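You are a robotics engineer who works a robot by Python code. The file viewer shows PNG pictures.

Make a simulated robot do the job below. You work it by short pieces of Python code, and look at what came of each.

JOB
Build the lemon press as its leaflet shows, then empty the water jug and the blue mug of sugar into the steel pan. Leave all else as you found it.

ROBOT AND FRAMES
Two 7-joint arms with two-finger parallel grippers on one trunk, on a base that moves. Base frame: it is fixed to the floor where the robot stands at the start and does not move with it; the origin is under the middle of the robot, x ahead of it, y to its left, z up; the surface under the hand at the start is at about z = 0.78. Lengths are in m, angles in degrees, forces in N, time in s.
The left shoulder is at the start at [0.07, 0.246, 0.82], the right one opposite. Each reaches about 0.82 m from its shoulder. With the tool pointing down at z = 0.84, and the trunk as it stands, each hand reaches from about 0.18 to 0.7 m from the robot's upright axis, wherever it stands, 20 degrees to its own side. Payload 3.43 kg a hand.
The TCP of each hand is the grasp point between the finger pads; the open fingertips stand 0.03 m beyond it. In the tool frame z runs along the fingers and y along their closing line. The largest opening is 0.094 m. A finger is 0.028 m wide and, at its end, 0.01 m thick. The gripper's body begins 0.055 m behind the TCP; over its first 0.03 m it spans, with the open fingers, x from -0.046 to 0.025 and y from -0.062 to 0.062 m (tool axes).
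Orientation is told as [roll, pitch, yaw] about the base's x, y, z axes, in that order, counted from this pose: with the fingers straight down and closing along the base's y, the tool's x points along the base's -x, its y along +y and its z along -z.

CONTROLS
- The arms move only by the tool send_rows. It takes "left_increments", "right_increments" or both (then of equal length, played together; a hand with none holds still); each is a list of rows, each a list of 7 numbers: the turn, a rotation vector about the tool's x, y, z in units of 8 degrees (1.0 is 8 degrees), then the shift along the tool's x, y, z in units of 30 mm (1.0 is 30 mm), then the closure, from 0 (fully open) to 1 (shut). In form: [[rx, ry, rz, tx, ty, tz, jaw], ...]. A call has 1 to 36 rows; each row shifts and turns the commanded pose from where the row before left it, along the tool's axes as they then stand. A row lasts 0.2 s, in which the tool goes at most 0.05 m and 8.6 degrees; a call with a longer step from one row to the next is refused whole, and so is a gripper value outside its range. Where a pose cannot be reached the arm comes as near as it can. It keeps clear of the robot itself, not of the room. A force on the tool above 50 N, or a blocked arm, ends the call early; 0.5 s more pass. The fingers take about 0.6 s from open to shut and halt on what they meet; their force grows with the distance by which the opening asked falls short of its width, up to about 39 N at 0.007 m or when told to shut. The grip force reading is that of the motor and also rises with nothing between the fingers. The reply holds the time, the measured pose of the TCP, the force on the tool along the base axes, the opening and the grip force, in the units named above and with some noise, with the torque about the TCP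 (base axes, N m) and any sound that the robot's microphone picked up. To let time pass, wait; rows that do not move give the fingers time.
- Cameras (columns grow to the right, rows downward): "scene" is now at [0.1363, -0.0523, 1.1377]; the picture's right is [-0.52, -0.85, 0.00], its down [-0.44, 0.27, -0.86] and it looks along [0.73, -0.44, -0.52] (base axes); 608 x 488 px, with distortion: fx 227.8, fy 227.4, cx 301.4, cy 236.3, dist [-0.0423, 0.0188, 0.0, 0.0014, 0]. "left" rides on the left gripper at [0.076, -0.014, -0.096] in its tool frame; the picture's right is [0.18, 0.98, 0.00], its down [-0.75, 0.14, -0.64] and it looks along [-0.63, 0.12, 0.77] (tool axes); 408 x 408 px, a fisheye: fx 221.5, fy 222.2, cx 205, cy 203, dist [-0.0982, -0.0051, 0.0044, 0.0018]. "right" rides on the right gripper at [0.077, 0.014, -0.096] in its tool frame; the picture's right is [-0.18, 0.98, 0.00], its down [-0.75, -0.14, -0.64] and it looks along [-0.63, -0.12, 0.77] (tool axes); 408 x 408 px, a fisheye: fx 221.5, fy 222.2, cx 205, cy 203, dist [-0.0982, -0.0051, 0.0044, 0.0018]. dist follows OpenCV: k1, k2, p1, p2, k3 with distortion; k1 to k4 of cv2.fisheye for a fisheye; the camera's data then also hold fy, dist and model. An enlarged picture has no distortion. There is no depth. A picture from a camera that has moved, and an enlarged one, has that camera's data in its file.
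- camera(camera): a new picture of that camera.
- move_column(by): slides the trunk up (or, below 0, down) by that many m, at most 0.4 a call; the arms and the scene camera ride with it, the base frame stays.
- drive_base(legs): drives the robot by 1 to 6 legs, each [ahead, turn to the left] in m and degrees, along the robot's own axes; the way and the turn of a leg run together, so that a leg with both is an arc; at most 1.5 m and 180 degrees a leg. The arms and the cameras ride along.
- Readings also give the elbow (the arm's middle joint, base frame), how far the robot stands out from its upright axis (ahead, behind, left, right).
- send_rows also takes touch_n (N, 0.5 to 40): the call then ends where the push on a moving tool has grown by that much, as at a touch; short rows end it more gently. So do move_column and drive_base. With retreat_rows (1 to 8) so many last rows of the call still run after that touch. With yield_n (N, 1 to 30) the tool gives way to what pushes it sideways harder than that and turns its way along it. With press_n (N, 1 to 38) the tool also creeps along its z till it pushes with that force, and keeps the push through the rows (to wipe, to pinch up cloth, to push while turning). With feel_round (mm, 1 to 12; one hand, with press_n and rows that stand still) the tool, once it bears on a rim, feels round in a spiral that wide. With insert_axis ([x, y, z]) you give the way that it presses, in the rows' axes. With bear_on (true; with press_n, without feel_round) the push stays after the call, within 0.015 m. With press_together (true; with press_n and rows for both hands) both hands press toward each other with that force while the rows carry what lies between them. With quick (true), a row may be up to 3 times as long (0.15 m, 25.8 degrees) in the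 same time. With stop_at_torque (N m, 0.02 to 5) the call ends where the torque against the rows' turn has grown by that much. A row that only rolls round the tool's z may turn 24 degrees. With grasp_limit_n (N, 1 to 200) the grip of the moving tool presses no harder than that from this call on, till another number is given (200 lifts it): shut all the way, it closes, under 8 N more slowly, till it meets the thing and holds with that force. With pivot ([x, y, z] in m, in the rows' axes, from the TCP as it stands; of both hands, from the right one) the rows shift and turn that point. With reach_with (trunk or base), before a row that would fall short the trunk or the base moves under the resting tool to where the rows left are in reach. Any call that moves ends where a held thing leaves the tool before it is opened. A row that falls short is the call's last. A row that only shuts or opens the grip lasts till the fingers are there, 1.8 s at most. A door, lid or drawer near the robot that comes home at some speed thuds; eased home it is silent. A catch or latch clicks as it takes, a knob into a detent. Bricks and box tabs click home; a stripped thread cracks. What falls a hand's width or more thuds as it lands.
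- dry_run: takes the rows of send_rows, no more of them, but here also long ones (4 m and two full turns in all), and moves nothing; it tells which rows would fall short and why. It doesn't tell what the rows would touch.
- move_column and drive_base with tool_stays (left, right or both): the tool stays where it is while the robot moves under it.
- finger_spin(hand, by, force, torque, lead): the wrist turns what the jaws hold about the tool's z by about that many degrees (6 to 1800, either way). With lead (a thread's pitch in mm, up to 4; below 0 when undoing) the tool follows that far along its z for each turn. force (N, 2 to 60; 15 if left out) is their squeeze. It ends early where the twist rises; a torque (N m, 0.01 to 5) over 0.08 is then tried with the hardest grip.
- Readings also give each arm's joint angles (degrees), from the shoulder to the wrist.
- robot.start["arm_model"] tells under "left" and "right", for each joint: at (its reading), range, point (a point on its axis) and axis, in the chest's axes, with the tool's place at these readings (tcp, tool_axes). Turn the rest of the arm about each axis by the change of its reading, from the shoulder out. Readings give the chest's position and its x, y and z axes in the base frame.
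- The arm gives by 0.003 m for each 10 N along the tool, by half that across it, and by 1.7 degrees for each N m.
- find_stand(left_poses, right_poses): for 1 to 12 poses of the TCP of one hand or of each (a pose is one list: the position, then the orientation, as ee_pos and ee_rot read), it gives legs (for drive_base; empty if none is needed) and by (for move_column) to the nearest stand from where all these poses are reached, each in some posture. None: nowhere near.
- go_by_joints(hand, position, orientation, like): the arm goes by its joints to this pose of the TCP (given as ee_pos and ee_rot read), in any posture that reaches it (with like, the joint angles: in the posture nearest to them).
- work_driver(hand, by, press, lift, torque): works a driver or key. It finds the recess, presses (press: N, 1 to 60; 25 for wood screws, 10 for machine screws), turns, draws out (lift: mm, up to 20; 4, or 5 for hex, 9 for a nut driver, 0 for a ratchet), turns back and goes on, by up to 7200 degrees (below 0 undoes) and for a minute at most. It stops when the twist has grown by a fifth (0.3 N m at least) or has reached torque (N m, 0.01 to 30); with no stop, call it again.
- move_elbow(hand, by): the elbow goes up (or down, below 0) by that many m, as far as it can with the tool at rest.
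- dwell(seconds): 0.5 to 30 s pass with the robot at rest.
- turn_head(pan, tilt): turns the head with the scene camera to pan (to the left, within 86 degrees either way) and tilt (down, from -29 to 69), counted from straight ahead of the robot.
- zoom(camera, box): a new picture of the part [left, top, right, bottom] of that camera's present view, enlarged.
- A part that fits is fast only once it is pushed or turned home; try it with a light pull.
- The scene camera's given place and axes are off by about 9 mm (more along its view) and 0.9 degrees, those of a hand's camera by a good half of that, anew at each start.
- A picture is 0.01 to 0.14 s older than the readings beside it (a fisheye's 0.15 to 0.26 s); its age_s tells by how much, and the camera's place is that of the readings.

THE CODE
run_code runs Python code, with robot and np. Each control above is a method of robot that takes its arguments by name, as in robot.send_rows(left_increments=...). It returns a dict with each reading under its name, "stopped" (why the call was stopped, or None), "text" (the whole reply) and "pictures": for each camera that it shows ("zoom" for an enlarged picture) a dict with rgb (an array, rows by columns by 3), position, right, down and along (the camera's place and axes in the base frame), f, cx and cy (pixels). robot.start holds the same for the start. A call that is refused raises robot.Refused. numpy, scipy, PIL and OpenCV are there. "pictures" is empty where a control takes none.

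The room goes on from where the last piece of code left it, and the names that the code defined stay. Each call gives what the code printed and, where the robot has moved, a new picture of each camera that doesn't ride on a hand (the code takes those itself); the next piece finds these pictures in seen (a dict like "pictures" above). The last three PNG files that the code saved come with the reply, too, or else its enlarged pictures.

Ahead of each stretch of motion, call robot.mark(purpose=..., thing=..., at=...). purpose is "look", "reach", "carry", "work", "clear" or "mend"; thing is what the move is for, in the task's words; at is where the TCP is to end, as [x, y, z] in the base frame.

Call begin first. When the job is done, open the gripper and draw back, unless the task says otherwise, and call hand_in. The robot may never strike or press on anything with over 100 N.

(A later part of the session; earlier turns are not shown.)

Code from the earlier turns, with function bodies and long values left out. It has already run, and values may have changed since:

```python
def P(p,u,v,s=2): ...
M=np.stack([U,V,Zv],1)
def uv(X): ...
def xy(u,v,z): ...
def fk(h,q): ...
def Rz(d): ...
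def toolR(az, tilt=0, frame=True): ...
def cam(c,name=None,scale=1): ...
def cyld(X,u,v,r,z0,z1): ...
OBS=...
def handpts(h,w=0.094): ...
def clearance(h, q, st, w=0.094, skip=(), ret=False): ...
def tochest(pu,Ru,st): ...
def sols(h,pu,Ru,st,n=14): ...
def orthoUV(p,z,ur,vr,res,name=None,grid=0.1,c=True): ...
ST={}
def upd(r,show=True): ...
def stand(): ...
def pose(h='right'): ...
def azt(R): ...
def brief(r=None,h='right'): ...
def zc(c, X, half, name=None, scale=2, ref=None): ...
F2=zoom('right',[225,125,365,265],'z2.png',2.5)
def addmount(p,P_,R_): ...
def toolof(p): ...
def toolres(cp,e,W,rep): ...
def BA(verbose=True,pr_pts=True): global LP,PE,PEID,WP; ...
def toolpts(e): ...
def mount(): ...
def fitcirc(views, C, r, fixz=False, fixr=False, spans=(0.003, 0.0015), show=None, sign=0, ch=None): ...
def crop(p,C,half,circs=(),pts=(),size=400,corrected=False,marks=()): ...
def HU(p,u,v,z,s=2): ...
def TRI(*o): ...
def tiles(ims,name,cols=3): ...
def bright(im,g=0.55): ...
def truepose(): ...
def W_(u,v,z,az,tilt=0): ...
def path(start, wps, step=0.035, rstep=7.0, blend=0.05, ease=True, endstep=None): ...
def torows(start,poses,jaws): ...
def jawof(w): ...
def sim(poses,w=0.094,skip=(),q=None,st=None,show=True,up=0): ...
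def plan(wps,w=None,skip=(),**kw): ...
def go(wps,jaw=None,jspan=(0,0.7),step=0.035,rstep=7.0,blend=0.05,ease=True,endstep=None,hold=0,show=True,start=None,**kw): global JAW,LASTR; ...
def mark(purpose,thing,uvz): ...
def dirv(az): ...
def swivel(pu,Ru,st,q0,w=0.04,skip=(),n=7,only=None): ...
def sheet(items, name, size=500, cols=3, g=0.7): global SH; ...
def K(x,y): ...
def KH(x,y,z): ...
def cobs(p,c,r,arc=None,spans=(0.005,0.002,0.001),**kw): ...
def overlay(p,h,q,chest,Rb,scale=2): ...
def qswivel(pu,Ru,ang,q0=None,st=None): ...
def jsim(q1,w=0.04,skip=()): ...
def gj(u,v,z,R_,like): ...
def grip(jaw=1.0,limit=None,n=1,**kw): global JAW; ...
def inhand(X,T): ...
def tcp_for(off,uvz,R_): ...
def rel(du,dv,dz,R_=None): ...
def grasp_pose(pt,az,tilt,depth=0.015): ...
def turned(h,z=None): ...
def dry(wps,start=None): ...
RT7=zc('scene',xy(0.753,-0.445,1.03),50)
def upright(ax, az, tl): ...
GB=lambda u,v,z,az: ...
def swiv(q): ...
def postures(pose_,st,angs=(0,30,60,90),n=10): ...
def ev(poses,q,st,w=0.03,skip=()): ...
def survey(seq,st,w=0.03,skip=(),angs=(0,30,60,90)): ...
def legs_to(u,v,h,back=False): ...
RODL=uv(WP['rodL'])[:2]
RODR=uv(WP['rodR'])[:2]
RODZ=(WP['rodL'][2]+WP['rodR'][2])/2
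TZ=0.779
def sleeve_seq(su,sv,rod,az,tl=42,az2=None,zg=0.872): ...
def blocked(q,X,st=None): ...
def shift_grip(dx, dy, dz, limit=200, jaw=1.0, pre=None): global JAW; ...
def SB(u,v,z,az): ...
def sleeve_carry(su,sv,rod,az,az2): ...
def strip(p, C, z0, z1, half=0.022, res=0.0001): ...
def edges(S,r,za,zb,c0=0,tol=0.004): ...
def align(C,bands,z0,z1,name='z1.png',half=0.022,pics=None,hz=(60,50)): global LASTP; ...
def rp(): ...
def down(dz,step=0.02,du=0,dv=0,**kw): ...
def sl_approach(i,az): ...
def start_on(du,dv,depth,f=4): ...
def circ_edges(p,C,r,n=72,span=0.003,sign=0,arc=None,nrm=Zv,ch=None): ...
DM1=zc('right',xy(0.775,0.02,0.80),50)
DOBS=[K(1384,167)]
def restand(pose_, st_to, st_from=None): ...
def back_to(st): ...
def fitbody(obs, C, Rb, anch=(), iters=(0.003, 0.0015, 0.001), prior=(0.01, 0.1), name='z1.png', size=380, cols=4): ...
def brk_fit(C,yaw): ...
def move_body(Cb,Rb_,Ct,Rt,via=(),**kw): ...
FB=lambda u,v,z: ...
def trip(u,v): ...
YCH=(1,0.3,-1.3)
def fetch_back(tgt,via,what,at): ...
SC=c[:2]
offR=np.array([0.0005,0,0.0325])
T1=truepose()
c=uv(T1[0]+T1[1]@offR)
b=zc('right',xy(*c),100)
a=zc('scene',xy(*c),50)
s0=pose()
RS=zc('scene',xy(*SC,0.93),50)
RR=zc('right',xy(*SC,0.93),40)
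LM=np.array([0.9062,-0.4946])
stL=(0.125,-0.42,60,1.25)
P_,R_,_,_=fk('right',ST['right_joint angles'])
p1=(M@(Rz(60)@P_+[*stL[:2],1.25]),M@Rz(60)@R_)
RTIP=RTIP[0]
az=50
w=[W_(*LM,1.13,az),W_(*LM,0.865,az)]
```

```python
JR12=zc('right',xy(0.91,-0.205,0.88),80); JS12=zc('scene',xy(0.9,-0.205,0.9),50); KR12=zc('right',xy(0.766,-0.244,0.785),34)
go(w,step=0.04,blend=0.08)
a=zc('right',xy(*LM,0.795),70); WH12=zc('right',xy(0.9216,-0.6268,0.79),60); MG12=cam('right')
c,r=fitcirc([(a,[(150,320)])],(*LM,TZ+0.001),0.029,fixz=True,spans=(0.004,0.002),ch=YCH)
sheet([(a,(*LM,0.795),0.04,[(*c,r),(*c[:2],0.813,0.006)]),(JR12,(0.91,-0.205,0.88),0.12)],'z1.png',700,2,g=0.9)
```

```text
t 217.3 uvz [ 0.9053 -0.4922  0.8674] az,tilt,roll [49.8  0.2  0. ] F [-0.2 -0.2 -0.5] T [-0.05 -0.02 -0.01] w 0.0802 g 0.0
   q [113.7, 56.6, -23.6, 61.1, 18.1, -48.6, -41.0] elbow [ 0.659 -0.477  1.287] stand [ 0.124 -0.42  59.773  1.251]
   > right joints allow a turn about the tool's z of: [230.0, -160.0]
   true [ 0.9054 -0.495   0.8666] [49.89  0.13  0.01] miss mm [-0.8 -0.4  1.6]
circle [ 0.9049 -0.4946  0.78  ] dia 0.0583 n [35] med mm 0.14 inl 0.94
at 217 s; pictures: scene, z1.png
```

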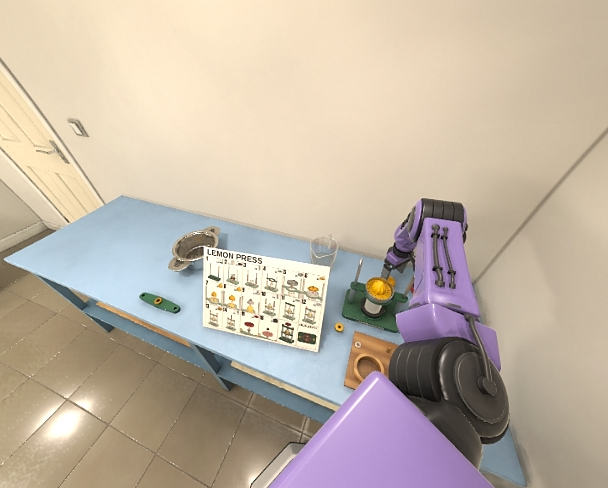

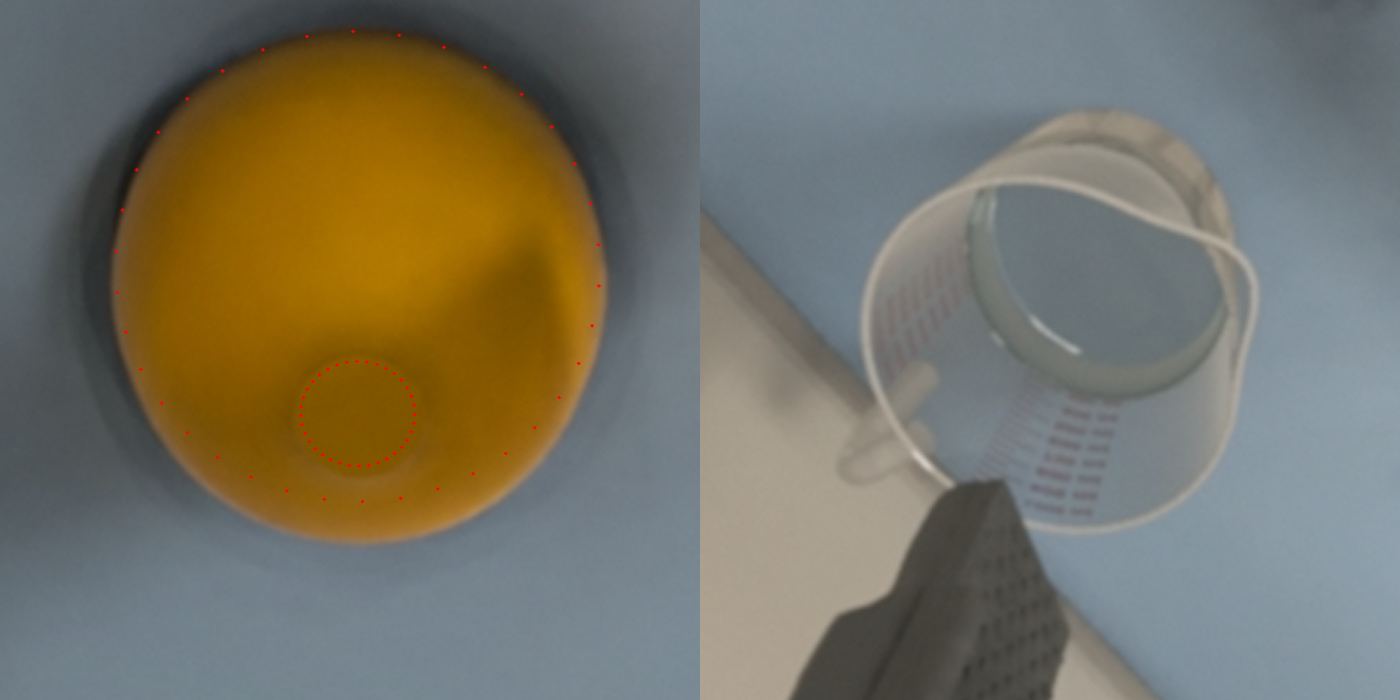

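```python
go([W_(*c[:2],0.8115,az)],step=0.018,endstep=0.003,jaw=jawof(0.072)); grip(1.0,16)
T0=truepose(); s0=pose()
a=zc('right',xy(*c)+xy(0,0,0.015),85)
offL=inhand(xy(c[0],c[1],TZ),T0); print(offL)
sheet([(a,c+[0,0,0.015],0.045,[(*c,r),(*c[:2],0.813,0.006)])],'z1.png',600,1,g=0.8)
offL=np.array([offL[0],0,offL[2]])
w=[(s0[0]+xy(0,0,0.30),s0[1]),tcp_for(offL,(*RTIP[:2],1.08),toolR(48)),tcp_for(offL,(*RTIP[:2],0.96),toolR(48))]
plan(w,0.058,blend=0.04,skip=('stack',))
```

```text
t 218.9 uvz [ 0.9049 -0.4933  0.8103] az,tilt,roll [49.8  0.1  0.1] F [ 0.4 -0.4  0.6] T [-0.01 -0.01 -0.03] w 0.0721 g 0.1
   q [93.8, 58.1, -8.5, 50.9, 20.7, -48.2, -41.9] elbow [ 0.66  -0.477  1.231] stand [ 0.124 -0.42  59.773  1.251]
   > right joints allow a turn about the tool's z of: [230.0, -150.0]
   true [ 0.9053 -0.4949  0.8098] [49.75 -0.01  0.01] miss mm [ 0.4 -0.3 -1.7]
t 220.1 uvz [ 0.905  -0.4932  0.8102] az,tilt,roll [50.  -0.   0.1] F [-0.2 -0.1  0. ] T [-0.06 -0.02 -0.02] w 0.0582 g 14.9
   q [93.7, 58.1, -8.3, 50.7, 20.6, -48.3, -42.0] elbow [ 0.661 -0.479  1.232] stand [ 0.124 -0.42  59.777  1.251]
   > right joints allow a turn about the tool's z of: [230.0, -150.0]
[0.0011 0.0008 0.0324]
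sim n 18 err 0.000 q [153.  27. -47. 114.  15. -33. -39.] elbow [ 0.569 -0.448  1.463] [('body-rodL', 0.023, 17), ('body-rodR', 0.033, 17), ('fing-rodL', 0.039, 17), ('body-bracket', 0.046, 1)]
dry: every row is in reach
at 220 s; pictures: scene, z1.png
```

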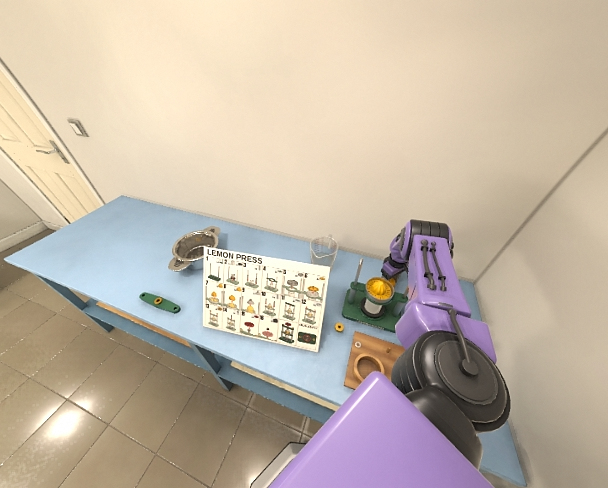

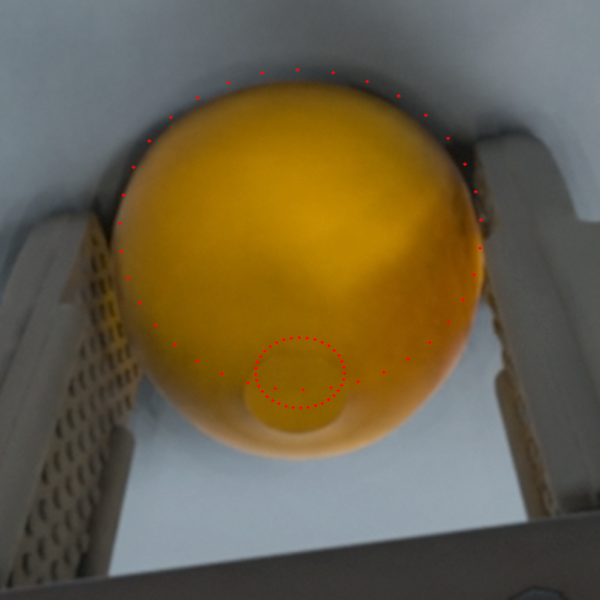

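```python
offL=np.array([-0.0005,0,0.0315])
w=[(s0[0]+xy(0,0,0.30),s0[1]),tcp_for(offL,(*RTIP[:2],1.08),toolR(48)),tcp_for(offL,(*RTIP[:2],0.96),toolR(48))]
mark('carry','the lemon half',(*RTIP[:2],0.965))
go(w,blend=0.04)
T1=truepose(); c=uv(T1[0]+T1[1]@offL)
a=zc('scene',xy(*c),50); b=zc('right',xy(*c),100)
cf,_=fitcirc([(b,[(115,335)])],(0.7525,-0.4425,0.9265),0.047,fixz=True,fixr=True,spans=(0.003,0.001))
cr,_=fitcirc([(b,[(170,290)])],c,0.029,fixz=True,fixr=True,spans=(0.003,0.001))
sheet([(a,c,0.06,[(*c,0.029),(*RTIP[:2],0.9145,0.024)]),(b,c,0.06,[(*cf,0.047),(*cr,0.029),(*cr[:2],cr[2]+0.034,0.006)])],'z1.png',700,2)
```

```text
t 224.4 uvz [ 0.7504 -0.4412  0.9903] az,tilt,roll [48.  -0.1  0.1] F [-0.1 -0.3 -1. ] T [-0.03  0.01  0.02] w 0.0579 g 14.9
   q [148.1, 23.6, -48.1, 114.5, 28.7, -33.7, -49.1] elbow [ 0.562 -0.418  1.46 ] stand [ 0.124 -0.42  59.773  1.252]
   > right joints allow a turn about the tool's z of: [240.0, -160.0]
   true [ 0.753  -0.4429  0.989 ] [47.97 -0.01  0.01] miss mm [ 0.9 -0.7 -2.5]
circle [ 0.7513 -0.4438  0.9265] dia 0.0940 n [32] med mm 0.10 inl 1.00
circle [ 0.7531 -0.443   0.9575] dia 0.0580 n [23] med mm 0.09 inl 1.00
at 224 s; pictures: scene, z1.png
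```

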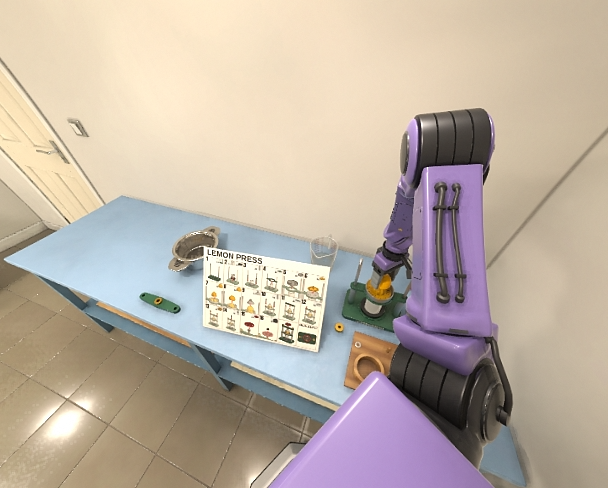

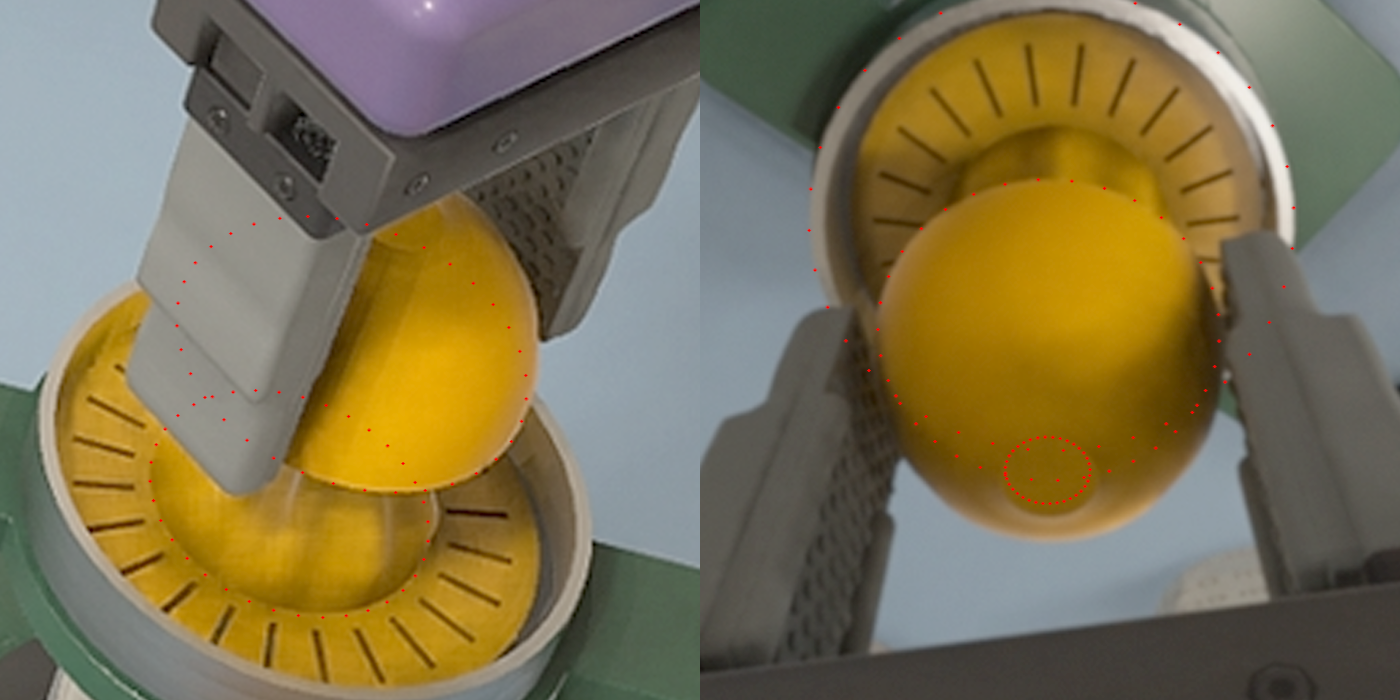

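```python
r=start_on(-0.001,0.0002,0.04,2.5)
T1=truepose(); c=uv(T1[0]+T1[1]@offL); print(c)
a=zc('scene',xy(*c),50); b=zc('right',xy(*c),100)
sheet([(a,c+[0,0,0.01],0.06),(b,c+[0,0,0.01],0.05)],'z1.png',650,2)
```

```text
t 226.4 uvz [ 0.7514 -0.4411  0.9708] az,tilt,roll [48.  -0.2  0.2] F [-0.3 -0.2  1.1] T [0.02 0.02 0.01] w 0.0579 g 14.7
   q [146.0, 25.9, -46.4, 113.8, 28.2, -30.9, -49.8] elbow [ 0.575 -0.423  1.449] stand [ 0.125 -0.42  59.773  1.252]
   STOPPED: stopped in row 8 (right hand): the force on the tool changed by as much as was asked; the commanded pose now lies on the row's line, as far along as the tool got
   > right joints allow a turn about the tool's z of: [240.0, -170.0]
   > stopped in row 8 (right hand): the force on the tool changed by as much as was asked; the commanded pose now lies on the row's line, as far along as the tool got
   true [ 0.7518 -0.4409  0.9718] [47.95 -0.02 -0.02] miss mm [ 2.4  0.1 21.5]
[ 0.7521 -0.4405  0.9403]
at 226 s; pictures: scene, z1.png
```

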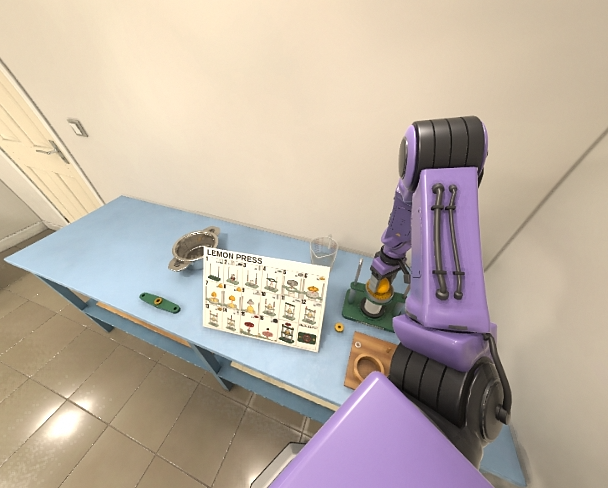

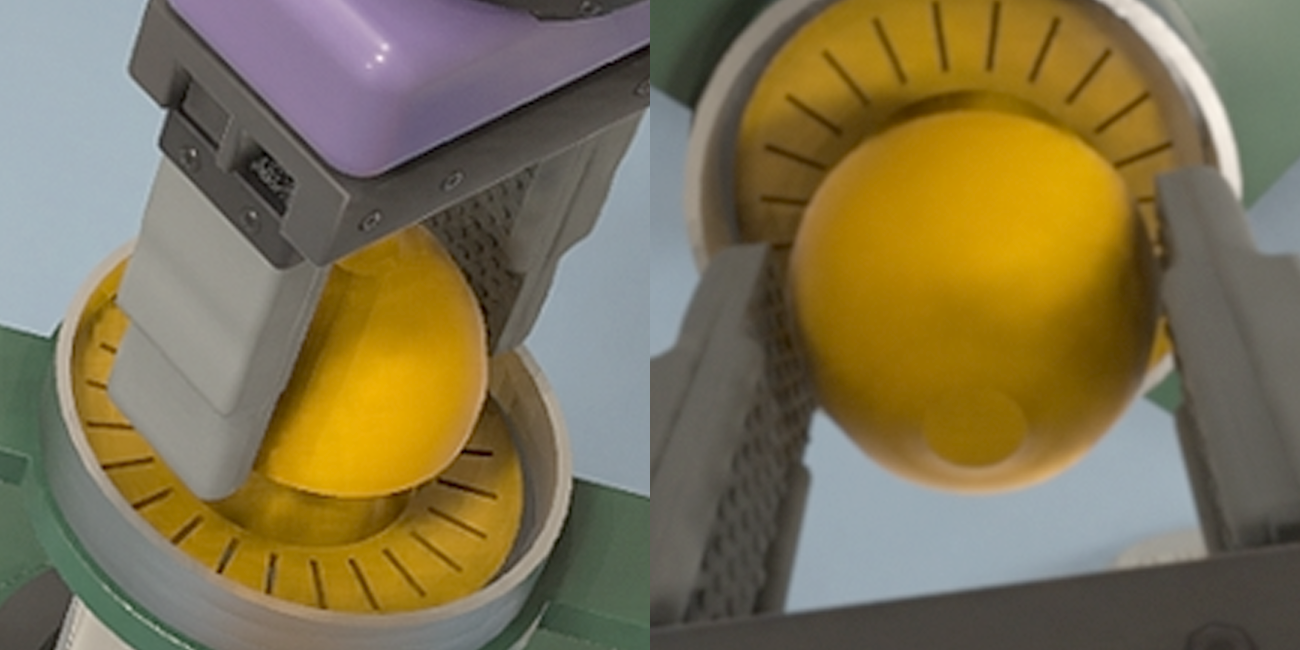

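```python
mark('clear','the lemon half',(0.76,-0.45,1.125))
grip(jawof(0.07))
s0=pose()
go([(s0[0]+xy(0,0,0.13),s0[1]),W_(0.76,-0.52,1.13,48)],jaw=jawof(0.04),jspan=(0.5,1),blend=0.03)
LS=zc('scene',xy(*RTIP[:2],0.95),50); LR=zc('right',xy(*RTIP[:2],0.95),45)
cs=[(*RTIP[:2],0.9395,0.029),(*RTIP[:2],0.974,0.006)]
sheet([(LS,(*RTIP[:2],0.95),0.055,cs),(LR,(*RTIP[:2],0.95),0.055,cs)],'z1.png',650,2)
```

```text
t 227.0 uvz [ 0.7496 -0.4407  0.9713] az,tilt,roll [48.  -0.1  0.1] F [ 0.1 -0.4  0.1] T [ 0.02 -0.02 -0.02] w 0.07 g 0.1
   q [146.0, 26.0, -46.4, 114.1, 28.1, -30.5, -49.9] elbow [ 0.575 -0.423  1.449] stand [ 0.125 -0.42  59.777  1.252]
   > right joints allow a turn about the tool's z of: [240.0, -170.0]
t 229.5 uvz [ 0.7606 -0.5179  1.1308] az,tilt,roll [48.1 -0.1 -0.1] F [-0.4 -0.3  0.3] T [ 0.03  0.01 -0.03] w 0.0399 g 0.1
   q [157.2, 10.1, -68.6, 112.8, 38.7, -60.3, -54.4] elbow [ 0.497 -0.422  1.503] stand [ 0.125 -0.42  59.777  1.252]
   > right joints allow a turn about the tool's z of: [240.0, -130.0]
   true [ 0.7615 -0.5189  1.1302] [47.98 -0.13 -0.06] miss mm [1.5 1.1 0.2]
at 229 s; pictures: scene, z1.png
```

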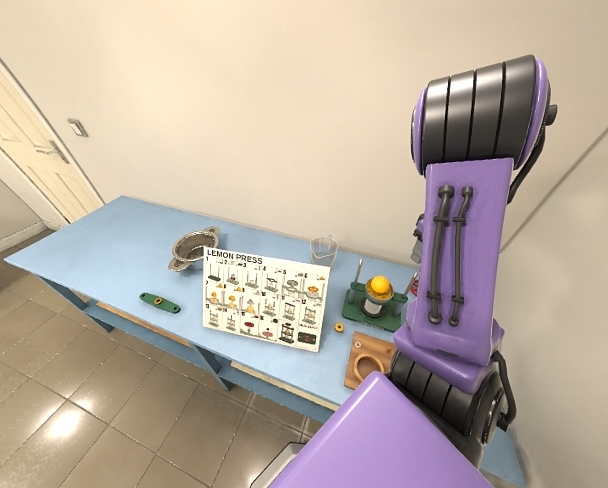

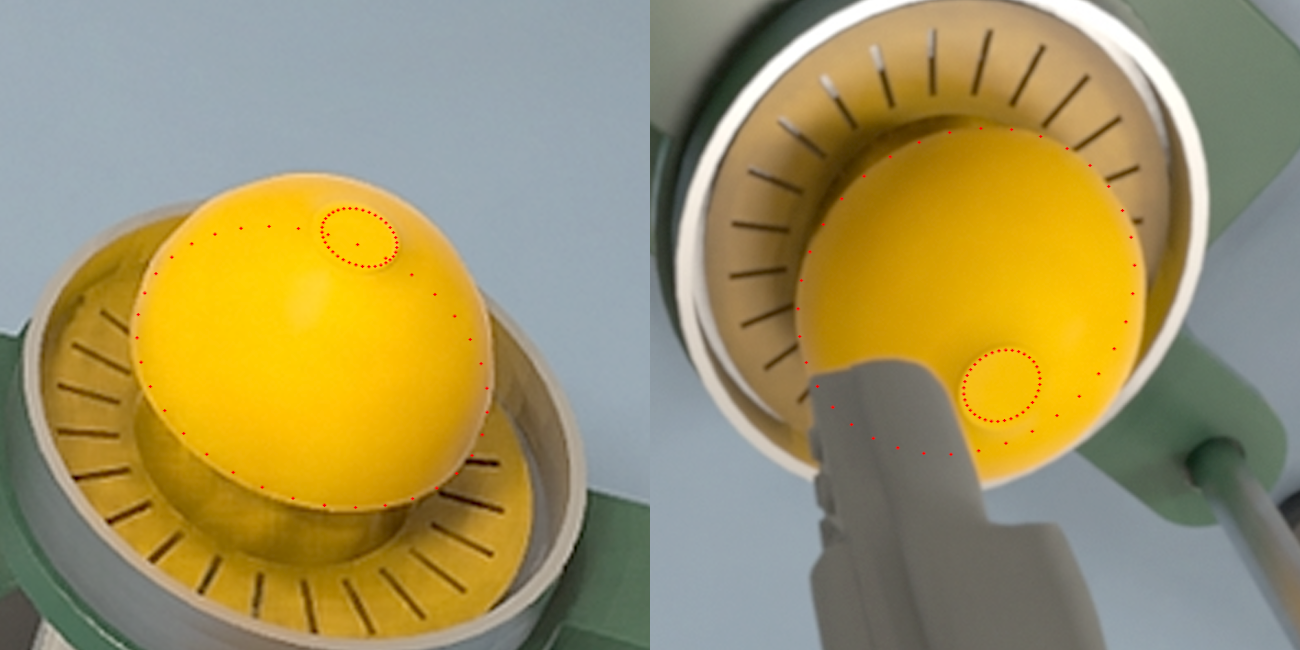

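```python
dm=TRI(DOBS[0],P(F2,117,405,2.5)); print(dm); dm=dm[0]
OBS['stack']=lambda X: np.minimum(cyld(X,*SC,0.047,0.9,0.927),cyld(X,*RTIP[:2],0.029,0.9,0.974))
mark('reach','the steel dome',(*dm[:2],dm[2]+0.02))
trip(0.122,-0.13)
az=92
w=[W_(*dm[:2],1.13,az),W_(*dm[:2],dm[2]+0.055,az)]
q=plan(w,0.04); sim(path(w[-1],[W_(*dm[:2],dm[2]+0.02,az)]),0.04,q=q)
a=zc('right',xy(*dm),34)
sheet([(DM1,dm-[0,0,0.015],0.045,[(*dm,0.009),(*dm[:2],TZ,0.028)]),(a,dm-[0,0,0.015],0.045,[(*dm,0.009),(*dm[:2],TZ,0.028)])],'z1.png',600,2)
```

```text
(array([0.7848, 0.0053, 0.8106]), array([0.0009, 0.0009]))
[[0, 30.726298958042094], [0.29018450581953004, 0]]
t 233.9 uvz [0.7223 0.1    1.1291] az,tilt,roll [78.3 -0.2 -0.1] F [0.  0.8 0.1] T [-0.   -0.02 -0.01] w 0.0399 g 0.1
   q [157.2, 10.2, -68.6, 112.7, 38.6, -60.4, -54.3] elbow [0.447 0.052 1.506] stand [ 0.123 -0.136 89.991  1.251]
sim n 13 err 0.000 q [152.  59. -65.  96.  22. -26. -88.] elbow [0.632 0.003 1.355] [('body-leaflet', 0.066, 9), ('fing-leafstand', 0.067, 12), ('cam-leaflet', 0.074, 9), ('arm-leaflet', 0.084, 12)]
dry: every row is in reach
sim n 3 err 0.000 q [147.  65. -59.  91.  20. -23. -87.] elbow [ 0.643 -0.     1.325] [('body-leafstand', 0.058, 2), ('fing-leafstand', 0.064, 1), ('arm-leaflet', 0.071, 2), ('cam-jug', 0.084, 2)]
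at 234 s; pictures: scene, z1.png
```

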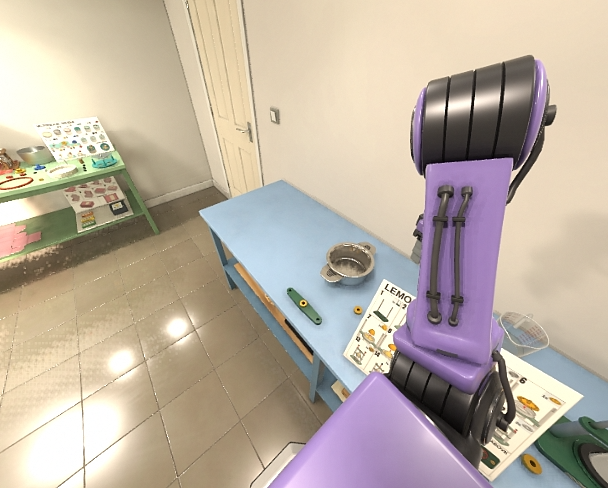

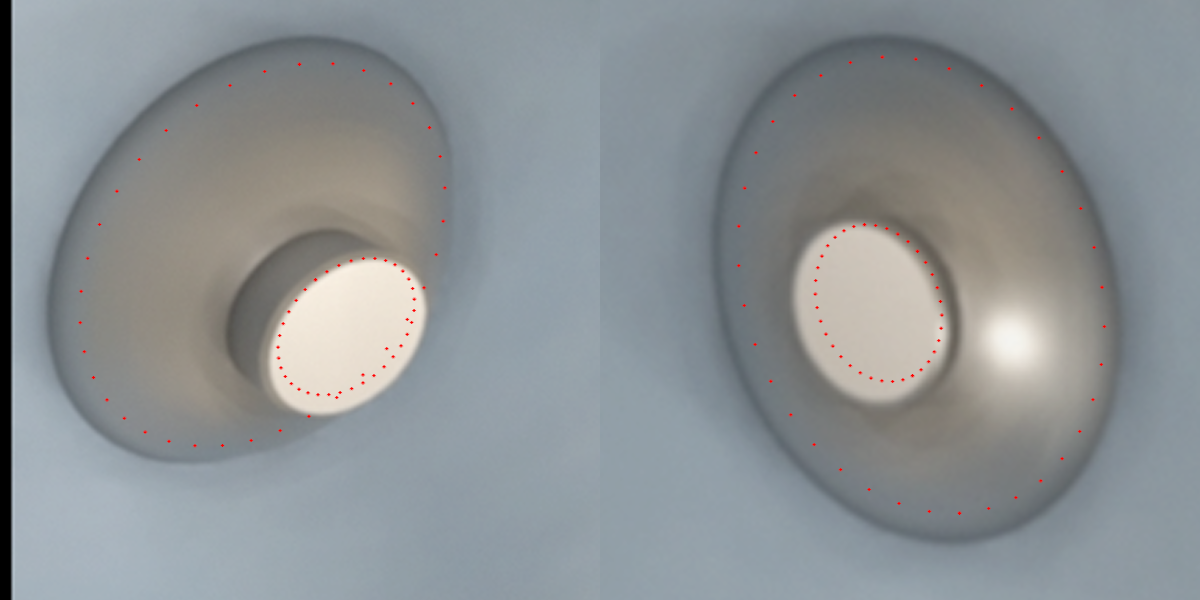

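```python
dm=TRI(K(347,337),K(868,313)); print(dm); dm=dm[0]
dm,rk=fitcirc([DM1,a],dm,0.01,spans=(0.002,0.001),sign=-1)
w=[W_(*dm[:2],1.13,az),W_(*dm[:2],dm[2]+0.05,az)]
go(w,step=0.04)
b=zc('right',xy(*dm)-xy(0,0,0.015),80)
c,r=fitcirc([(b,[(180,360-1)])],(*dm[:2],TZ+0.001),0.031,fixz=True,spans=(0.003,0.0015))
c2,r2=fitcirc([b],dm,0.01,fixz=True,spans=(0.003,0.001))
sheet([(b,dm-[0,0,0.015],0.045,[(*c,r),(*c2,r2)])],'z1.png',700,1)
```

```text
(array([0.7859, 0.0056, 0.8136]), array([0.0003, 0.0003]))
circle [0.786  0.0057 0.8136] dia 0.0204 n [72, 69] med mm 0.13 inl 0.95
t 236.9 uvz [0.7847 0.0067 0.862 ] az,tilt,roll [92.3 -0.1  0. ] F [0.1 0.1 0.5] T [-0.01 -0.01  0.  ] w 0.0399 g 0.1
   q [142.2, 57.6, -60.5, 94.9, 37.7, -27.6, -98.1] elbow [0.63  0.028 1.348] stand [ 0.124 -0.137 89.991  1.252]
   > right joints allow a turn about the tool's z of: [280.0, -100.0]
   true [0.7862 0.0063 0.8618] [92.15  0.09  0.24] miss mm [ 0.1  0.6 -1.9]
circle [0.7862 0.0047 0.78  ] dia 0.0623 n [36] med mm 0.06 inl 1.00
circle [0.7864 0.0059 0.8136] dia 0.0202 n [70] med mm 0.08 inl 0.99
at 237 s; pictures: scene, z1.png
```

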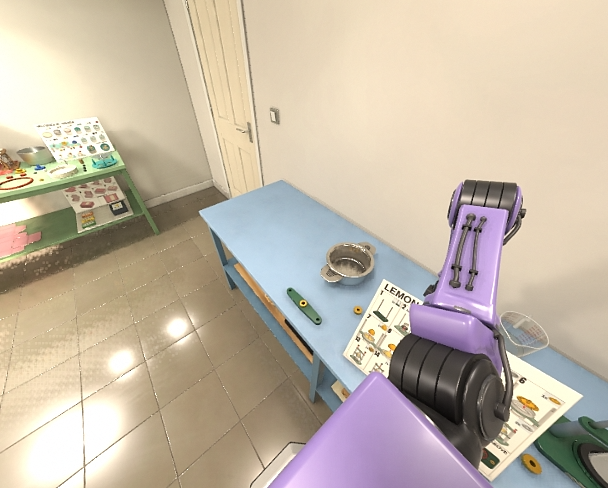

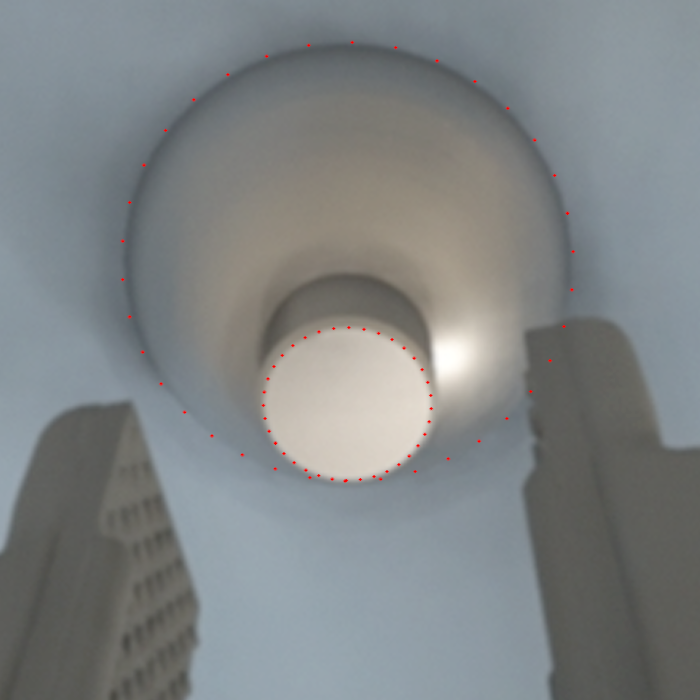

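```python
go([W_(0.7863,0.0052,0.835,az)],step=0.012,endstep=0.003,jaw=jawof(0.034),show=False); grip(1.0,25)
T0=truepose(); s0=pose(); print(uv(T0[0]))
offD=inhand(xy(0.7863,0.005,TZ),T0); print(offD); offD[1]=0
if 0.018<ST['right_width']<0.023:
    fetch_back(W_(*RTIP[:2],1.14,45),[(s0[0]+xy(0,0,0.29),s0[1])],'the steel dome',(*RTIP[:2],1.015))
    print(uv(pose()[0]))
```

```text
t 240.0 uvz [0.7863 0.0052 0.8367] az,tilt,roll [91.8 -0.3 -0.3] F [1.  0.1 1.2] T [ 0.01  0.04 -0.03] w 0.0205 g 23.2
   q [138.1, 61.7, -55.9, 91.8, 35.5, -25.0, -97.0] elbow [0.636 0.029 1.328] stand [ 0.124 -0.137 89.991  1.252]
   > right joints allow a turn about the tool's z of: [290.0, -110.0]
[0.7869 0.0045 0.8353]
[-0.0008  0.0007  0.0563]
car [0.5529 0.4172 1.14  ] [110.649   0.      0.   ]
sim n 24 err 0.000 q [133.  -5. -38.  78.  55. -80. -37.] elbow [0.364 0.16  1.435] [('body-leaflet', 0.067, 3), ('body-leafstand', 0.076, 0), ('fing-leafstand', 0.076, 0), ('cam-leaflet', 0.076, 3)]
dry: every row is in reach
[[0, -20.21258661682299], [-0.15235918088517017, 0], [0, -45.43646222740864]]
t 250.1 uvz [ 0.7483 -0.4397  1.1446] az,tilt,roll [45.2  0.1 -0.2] F [-0.   0.4 -0.9] T [ 0.01 -0.02  0.  ] w 0.0205 g 22.6
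   q [134.3, -5.7, -38.2, 79.3, 55.2, -79.6, -37.5] elbow [ 0.436 -0.371  1.436] stand [ 0.07  -0.28  24.497  1.253]
[ 0.7483 -0.4397  1.1446]
at 250 s; pictures: scene
```

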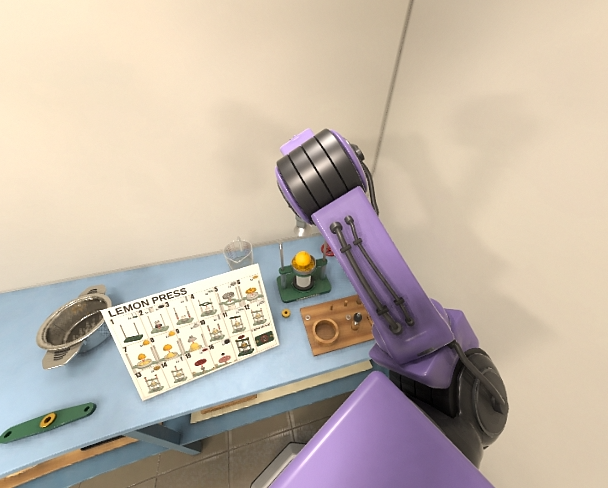

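```python
w=[tcp_for(offD,(*RTIP[:2],1.05),toolR(45)),tcp_for(offD,(*RTIP[:2],0.981),toolR(45))]
go(w,step=0.025)
T1=truepose(); c=uv(T1[0]+T1[1]@offD)
a=zc('scene',xy(*c),50); b=zc('right',xy(*c),90)
cf,_=fitcirc([(b,[(130,320)])],(0.7515,-0.4432,0.9265),0.047,fixz=True,fixr=True,spans=(0.003,0.001))
cr,_=fitcirc([(b,[(140,310)])],c,0.031,fixz=True,fixr=True,spans=(0.003,0.001))
sheet([(a,c,0.06,[(*c,0.031),(*RTIP[:2],0.9395,0.029)]),(b,c,0.06,[(*cf,0.047),(*cr,0.031),(*RTIP[:2],0.9395,0.029)])],'z1.png',700,2)
```

```text
t 251.9 uvz [ 0.7521 -0.4415  1.0357] az,tilt,roll [45.2 -0.  -0.1] F [ 0.2 -0.2 -0.2] T [ 0.01 -0.02  0.01] w 0.0205 g 22.8
   q [123.5, -3.3, -35.4, 80.0, 55.6, -65.8, -45.0] elbow [ 0.468 -0.371  1.389] stand [ 0.07  -0.281 24.492  1.252]
   > right joints allow a turn about the tool's z of: [220.0, -190.0]
   true [ 0.7519 -0.4431  1.0356] [45.14  0.07 -0.11] miss mm [ 0.1 -0.7 -1.6]
circle [ 0.7506 -0.444   0.9265] dia 0.0940 n [33] med mm 0.10 inl 1.00
circle [ 0.7517 -0.4429  0.9794] dia 0.0620 n [33] med mm 0.08 inl 0.97
at 252 s; pictures: scene, z1.png
```

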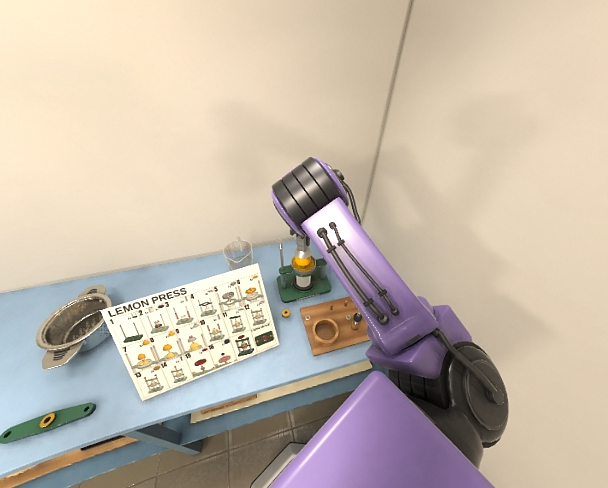

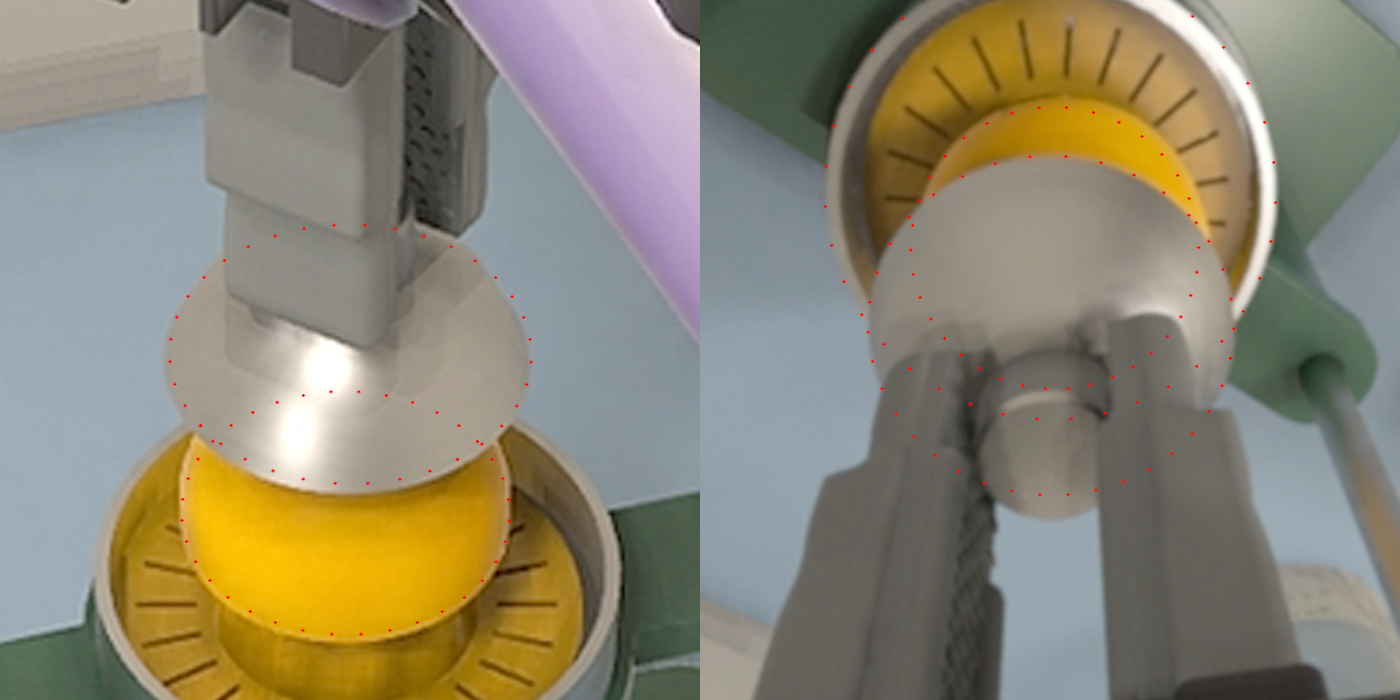

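```python
r=start_on(-0.0004,-0.0003,0.032,2.5)
T1=truepose(); c=uv(T1[0]+T1[1]@offD); print(c)
a=zc('scene',xy(*c),50); b=zc('right',xy(*c),90)
sheet([(a,c,0.06),(b,c,0.05)],'z1.png',650,2)
```

```text
t 254.2 uvz [ 0.7516 -0.4431  1.0132] az,tilt,roll [45.2  0.1  0.1] F [ 0.1 -0.2  0. ] T [ 0.05  0.01 -0.01] w 0.0205 g 22.7
   q [121.3, -2.3, -34.3, 79.5, 55.2, -63.2, -46.2] elbow [ 0.473 -0.372  1.384] stand [ 0.07  -0.281 24.497  1.252]
   STOPPED: stopped in row 9 (right hand): the force on the tool changed by as much as was asked; the commanded pose now lies on the row's line, as far along as the tool got
   > right joints allow a turn about the tool's z of: [220.0, -180.0]
   > stopped in row 9 (right hand): the force on the tool changed by as much as was asked; the commanded pose now lies on the row's line, as far along as the tool got
   true [ 0.7522 -0.4441  1.0121] [45.12 -0.    0.03] miss mm [ 0.6 -2.3  8.4]
[ 0.7528 -0.4434  0.9558]
at 254 s; pictures: scene, z1.png
```

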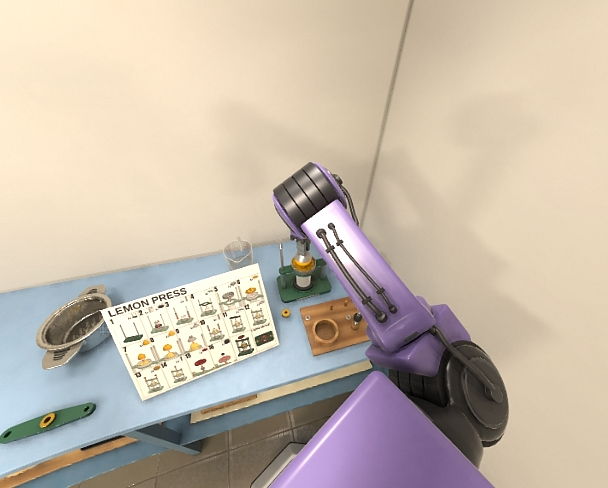

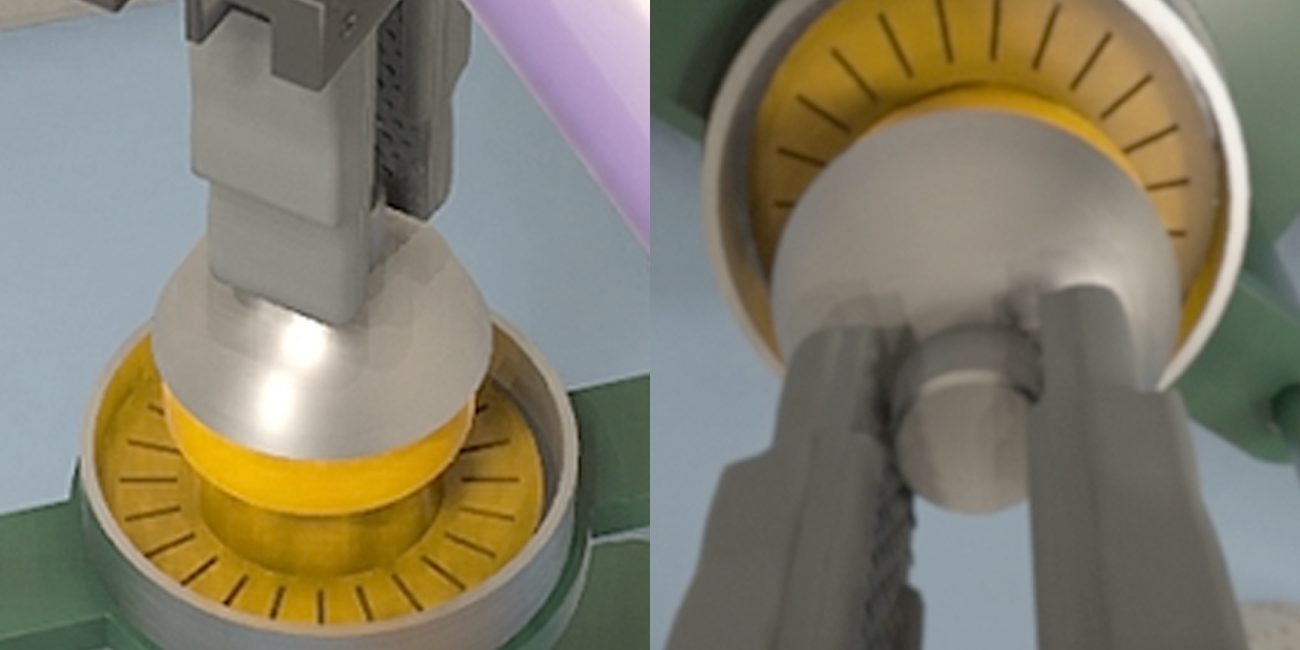

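```python
mark('clear','the steel dome',(0.74,-0.46,1.10))
grip(jawof(0.036))
OBS['stack']=lambda X: np.minimum(np.minimum(cyld(X,*SC,0.047,0.9,0.927),cyld(X,*RTIP[:2],0.031,0.9,0.975)),cyld(X,*RTIP[:2],0.011,0.9,0.992))
s0=pose(); az=45
S2_=np.array([0.6125,-0.6300]); S3_=np.array([0.6125,-0.6875])
w=[(s0[0]+xy(0,0,0.085),s0[1]),W_(0.66,-0.56,1.08,az),W_(*S2_,1.0,az),W_(*S2_,0.935,az)]
q=plan(w,0.036,skip=('stack',),blend=0.03)
w2=[W_(*S2_,0.883,az),W_(*S2_,0.97,az),W_(0.70,-0.45,1.17,az),W_(*RODL,1.17,az),W_(*RODL,1.147,az)]
s,q2=ev(path(w[-1],w2,blend=0.03),q,stand(),0.036,('sl2',)); print(s,blocked(q2,(*RODL,RODZ)))
s,q3=ev(path(w2[-1],[W_(*RODR,1.147,az)]),q2,stand(),0.036,('sl2',)); print(s,blocked(q3,(*RODR,RODZ)))
```

```text
t 254.7 uvz [ 0.7507 -0.4427  1.013 ] az,tilt,roll [45.2  0.1  0.1] F [ 0.2  0.3 -0.2] T [-0.    0.01 -0.01] w 0.0358 g 0.1
   q [121.3, -2.2, -34.3, 79.6, 55.2, -63.1, -46.3] elbow [ 0.473 -0.372  1.384] stand [ 0.07  -0.281 24.492  1.252]
   > right joints allow a turn about the tool's z of: [220.0, -180.0]
sim n 14 err 0.000 q [129.  19. -40. 105.  52. -36. -90.] elbow [ 0.485 -0.489  1.402] [('fing-sl2', 0.016, 13), ('fing-sl3', 0.024, 13), ('fing-rodR', 0.026, 4), ('fing-rodL', 0.045, 1)]
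dry: every row is in reach
err 0.000 q6min 31 lim (12, 2) clr 0.019 fing-sl3 sw -30..-20 -0.003
err 0.000 q6min 80 lim (13, 2) clr 0.074 fing-rodL sw -30..-27 0.001
at 255 s; pictures: scene
```

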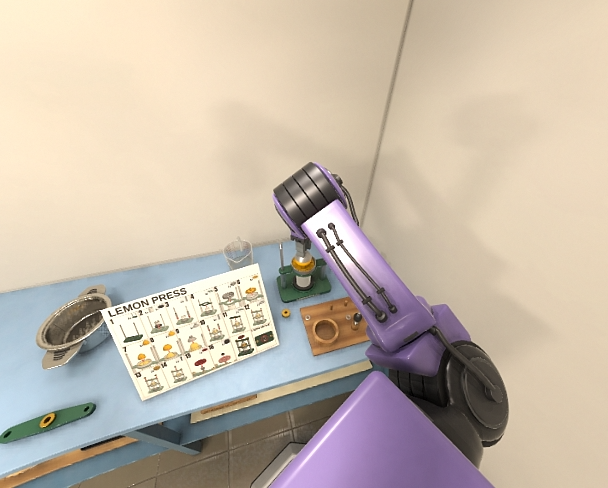

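```python
go([(s0[0]+xy(0,0,0.075),s0[1]),W_(0.725,-0.47,1.115,az)],blend=0.03)
DS=zc('scene',xy(*RTIP[:2],0.96),50); DR=zc('right',xy(*RTIP[:2],0.96),45)
cs=[(*RTIP[:2],0.956,0.031),(*RTIP[:2],0.991,0.0102)]
sheet([(DS,(*RTIP[:2],0.96),0.055,cs),(DR,(*RTIP[:2],0.96),0.055,cs)],'z1.png',600,2)
hov=W_(*S2_,0.98,az)
q1,e=qswivel(uv(hov[0]),M.T@hov[1],8); print(q1.round(),e); jsim(q1,0.036)
s,q2=ev(path(hov,w2,blend=0.03),q1,stand(),0.036,('sl2',)); print(s,blocked(q2,(*RODL,RODZ)))
s,q3=ev(path(w2[-1],[W_(*RODR,1.147,az)]),q2,stand(),0.036,('sl2',)); print(s,blocked(q3,(*RODR,RODZ)))
```

```text
t 256.4 uvz [ 0.7221 -0.4662  1.1142] az,tilt,roll [45.2  0.2  0.1] F [-0.7 -0.4 -0.3] T [ 0.03 -0.01  0.01] w 0.0358 g 0.0
   q [136.5, -5.0, -37.9, 88.6, 52.7, -71.5, -45.2] elbow [ 0.432 -0.379  1.447] stand [ 0.07  -0.281 24.497  1.252]
   > right joints allow a turn about the tool's z of: [220.0, -190.0]
   true [ 0.7241 -0.4688  1.1159] [45.26  0.21  0.02] miss mm [-0.9  1.2  0.9]
[153.  35. -37. 108.  -6. -35. -46.] 6.721223073778258e-10
[ 0.722 -0.468  1.115] [45.2  0.2 -0. ] 0.052 ('fing', 'rodR')
[ 0.706 -0.531  1.099] [41.4 -1.8 -1.5] 0.033 ('fing', 'rodR')
[ 0.683 -0.58   1.075] [39.7 -3.2 -2.1] 0.073 ('fing', 'rodR')
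[ 0.658 -0.614  1.046] [39.9 -3.6 -1.9] 0.096 ('body', 'rodR')
[ 0.634 -0.631  1.014] [41.7 -2.7 -1.1] 0.093 ('fing', 'sl2')
[ 0.612 -0.63   0.98 ] [45. -0.  0.] 0.060 ('fing', 'sl2')
err 0.000 q6min 26 lim (13, 1) clr 0.019 fing-sl3 sw 1..7 0.072
err 0.000 q6min 75 lim (24, 1) clr 0.074 fing-rodL sw 1..6 0.072
at 256 s; pictures: scene, z1.png
```

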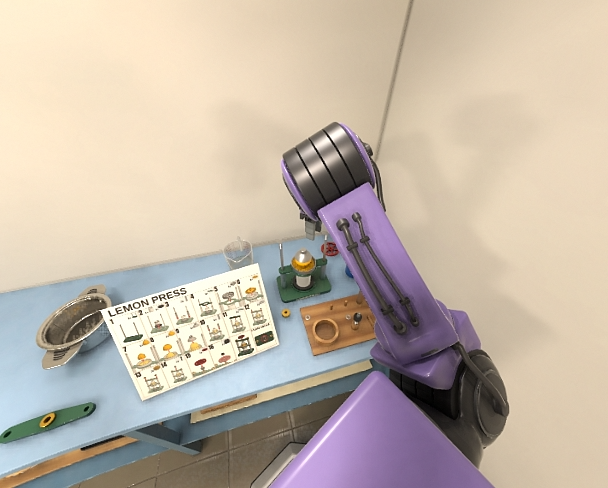

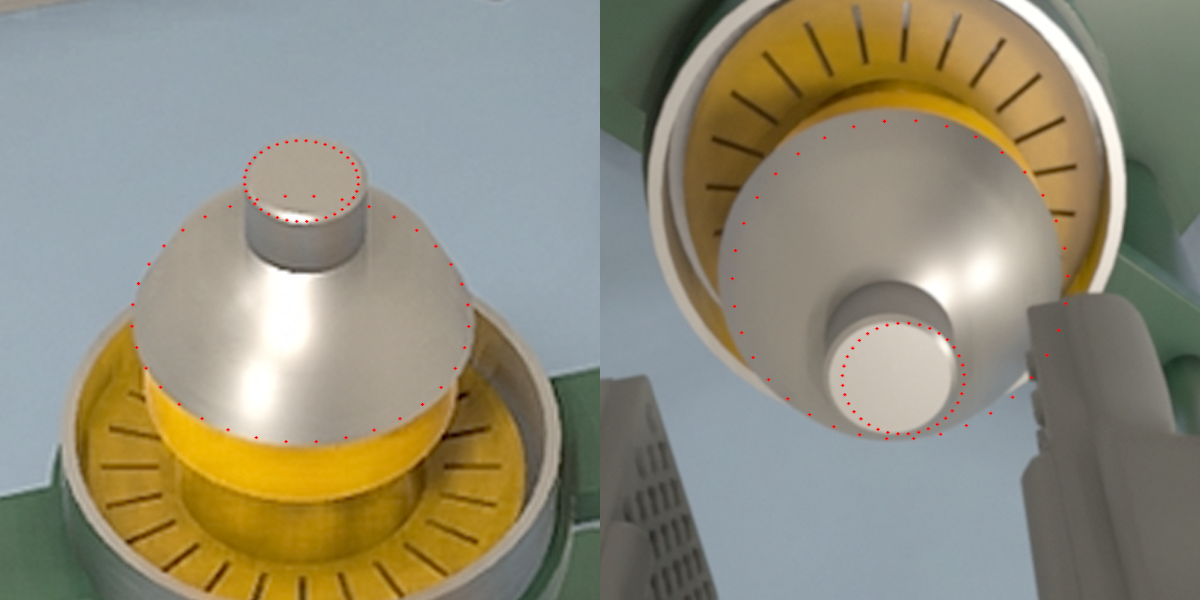

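```python
mark('reach','the third steel sleeve',(*S2_,0.883))
hov=W_(*S2_,0.965,az); q1,e=qswivel(uv(hov[0]),M.T@hov[1],8)
gj(*uv(hov[0]),hov[1],q1)
a=zc('right',xy(*S2_,0.888),40)
c,r=fitcirc([a],(*S2_,0.888),0.0057,fixz=True,spans=(0.0035,0.0012),sign=1)
sheet([(a,c,0.02,[(*c,r),(*c,0.011)])],'z1.png',500,1)
```

```text
t 258.4 uvz [ 0.6127 -0.6298  0.9648] az,tilt,roll [45.  -0.2 -0.2] F [-0.4  0.7  0.6] T [ 0.01 -0.01  0.03] w 0.0358 g 0.0
   q [150.5, 36.1, -35.6, 107.4, -7.8, -33.3, -45.9] elbow [ 0.432 -0.587  1.436] stand [ 0.07  -0.281 24.503  1.252]
   true [ 0.6146 -0.631   0.9651] [44.92 -0.25 -0.05]
circle [ 0.6145 -0.6305  0.888 ] dia 0.0113 n [72] med mm 0.03 inl 1.00
at 258 s; pictures: scene, z1.png
```

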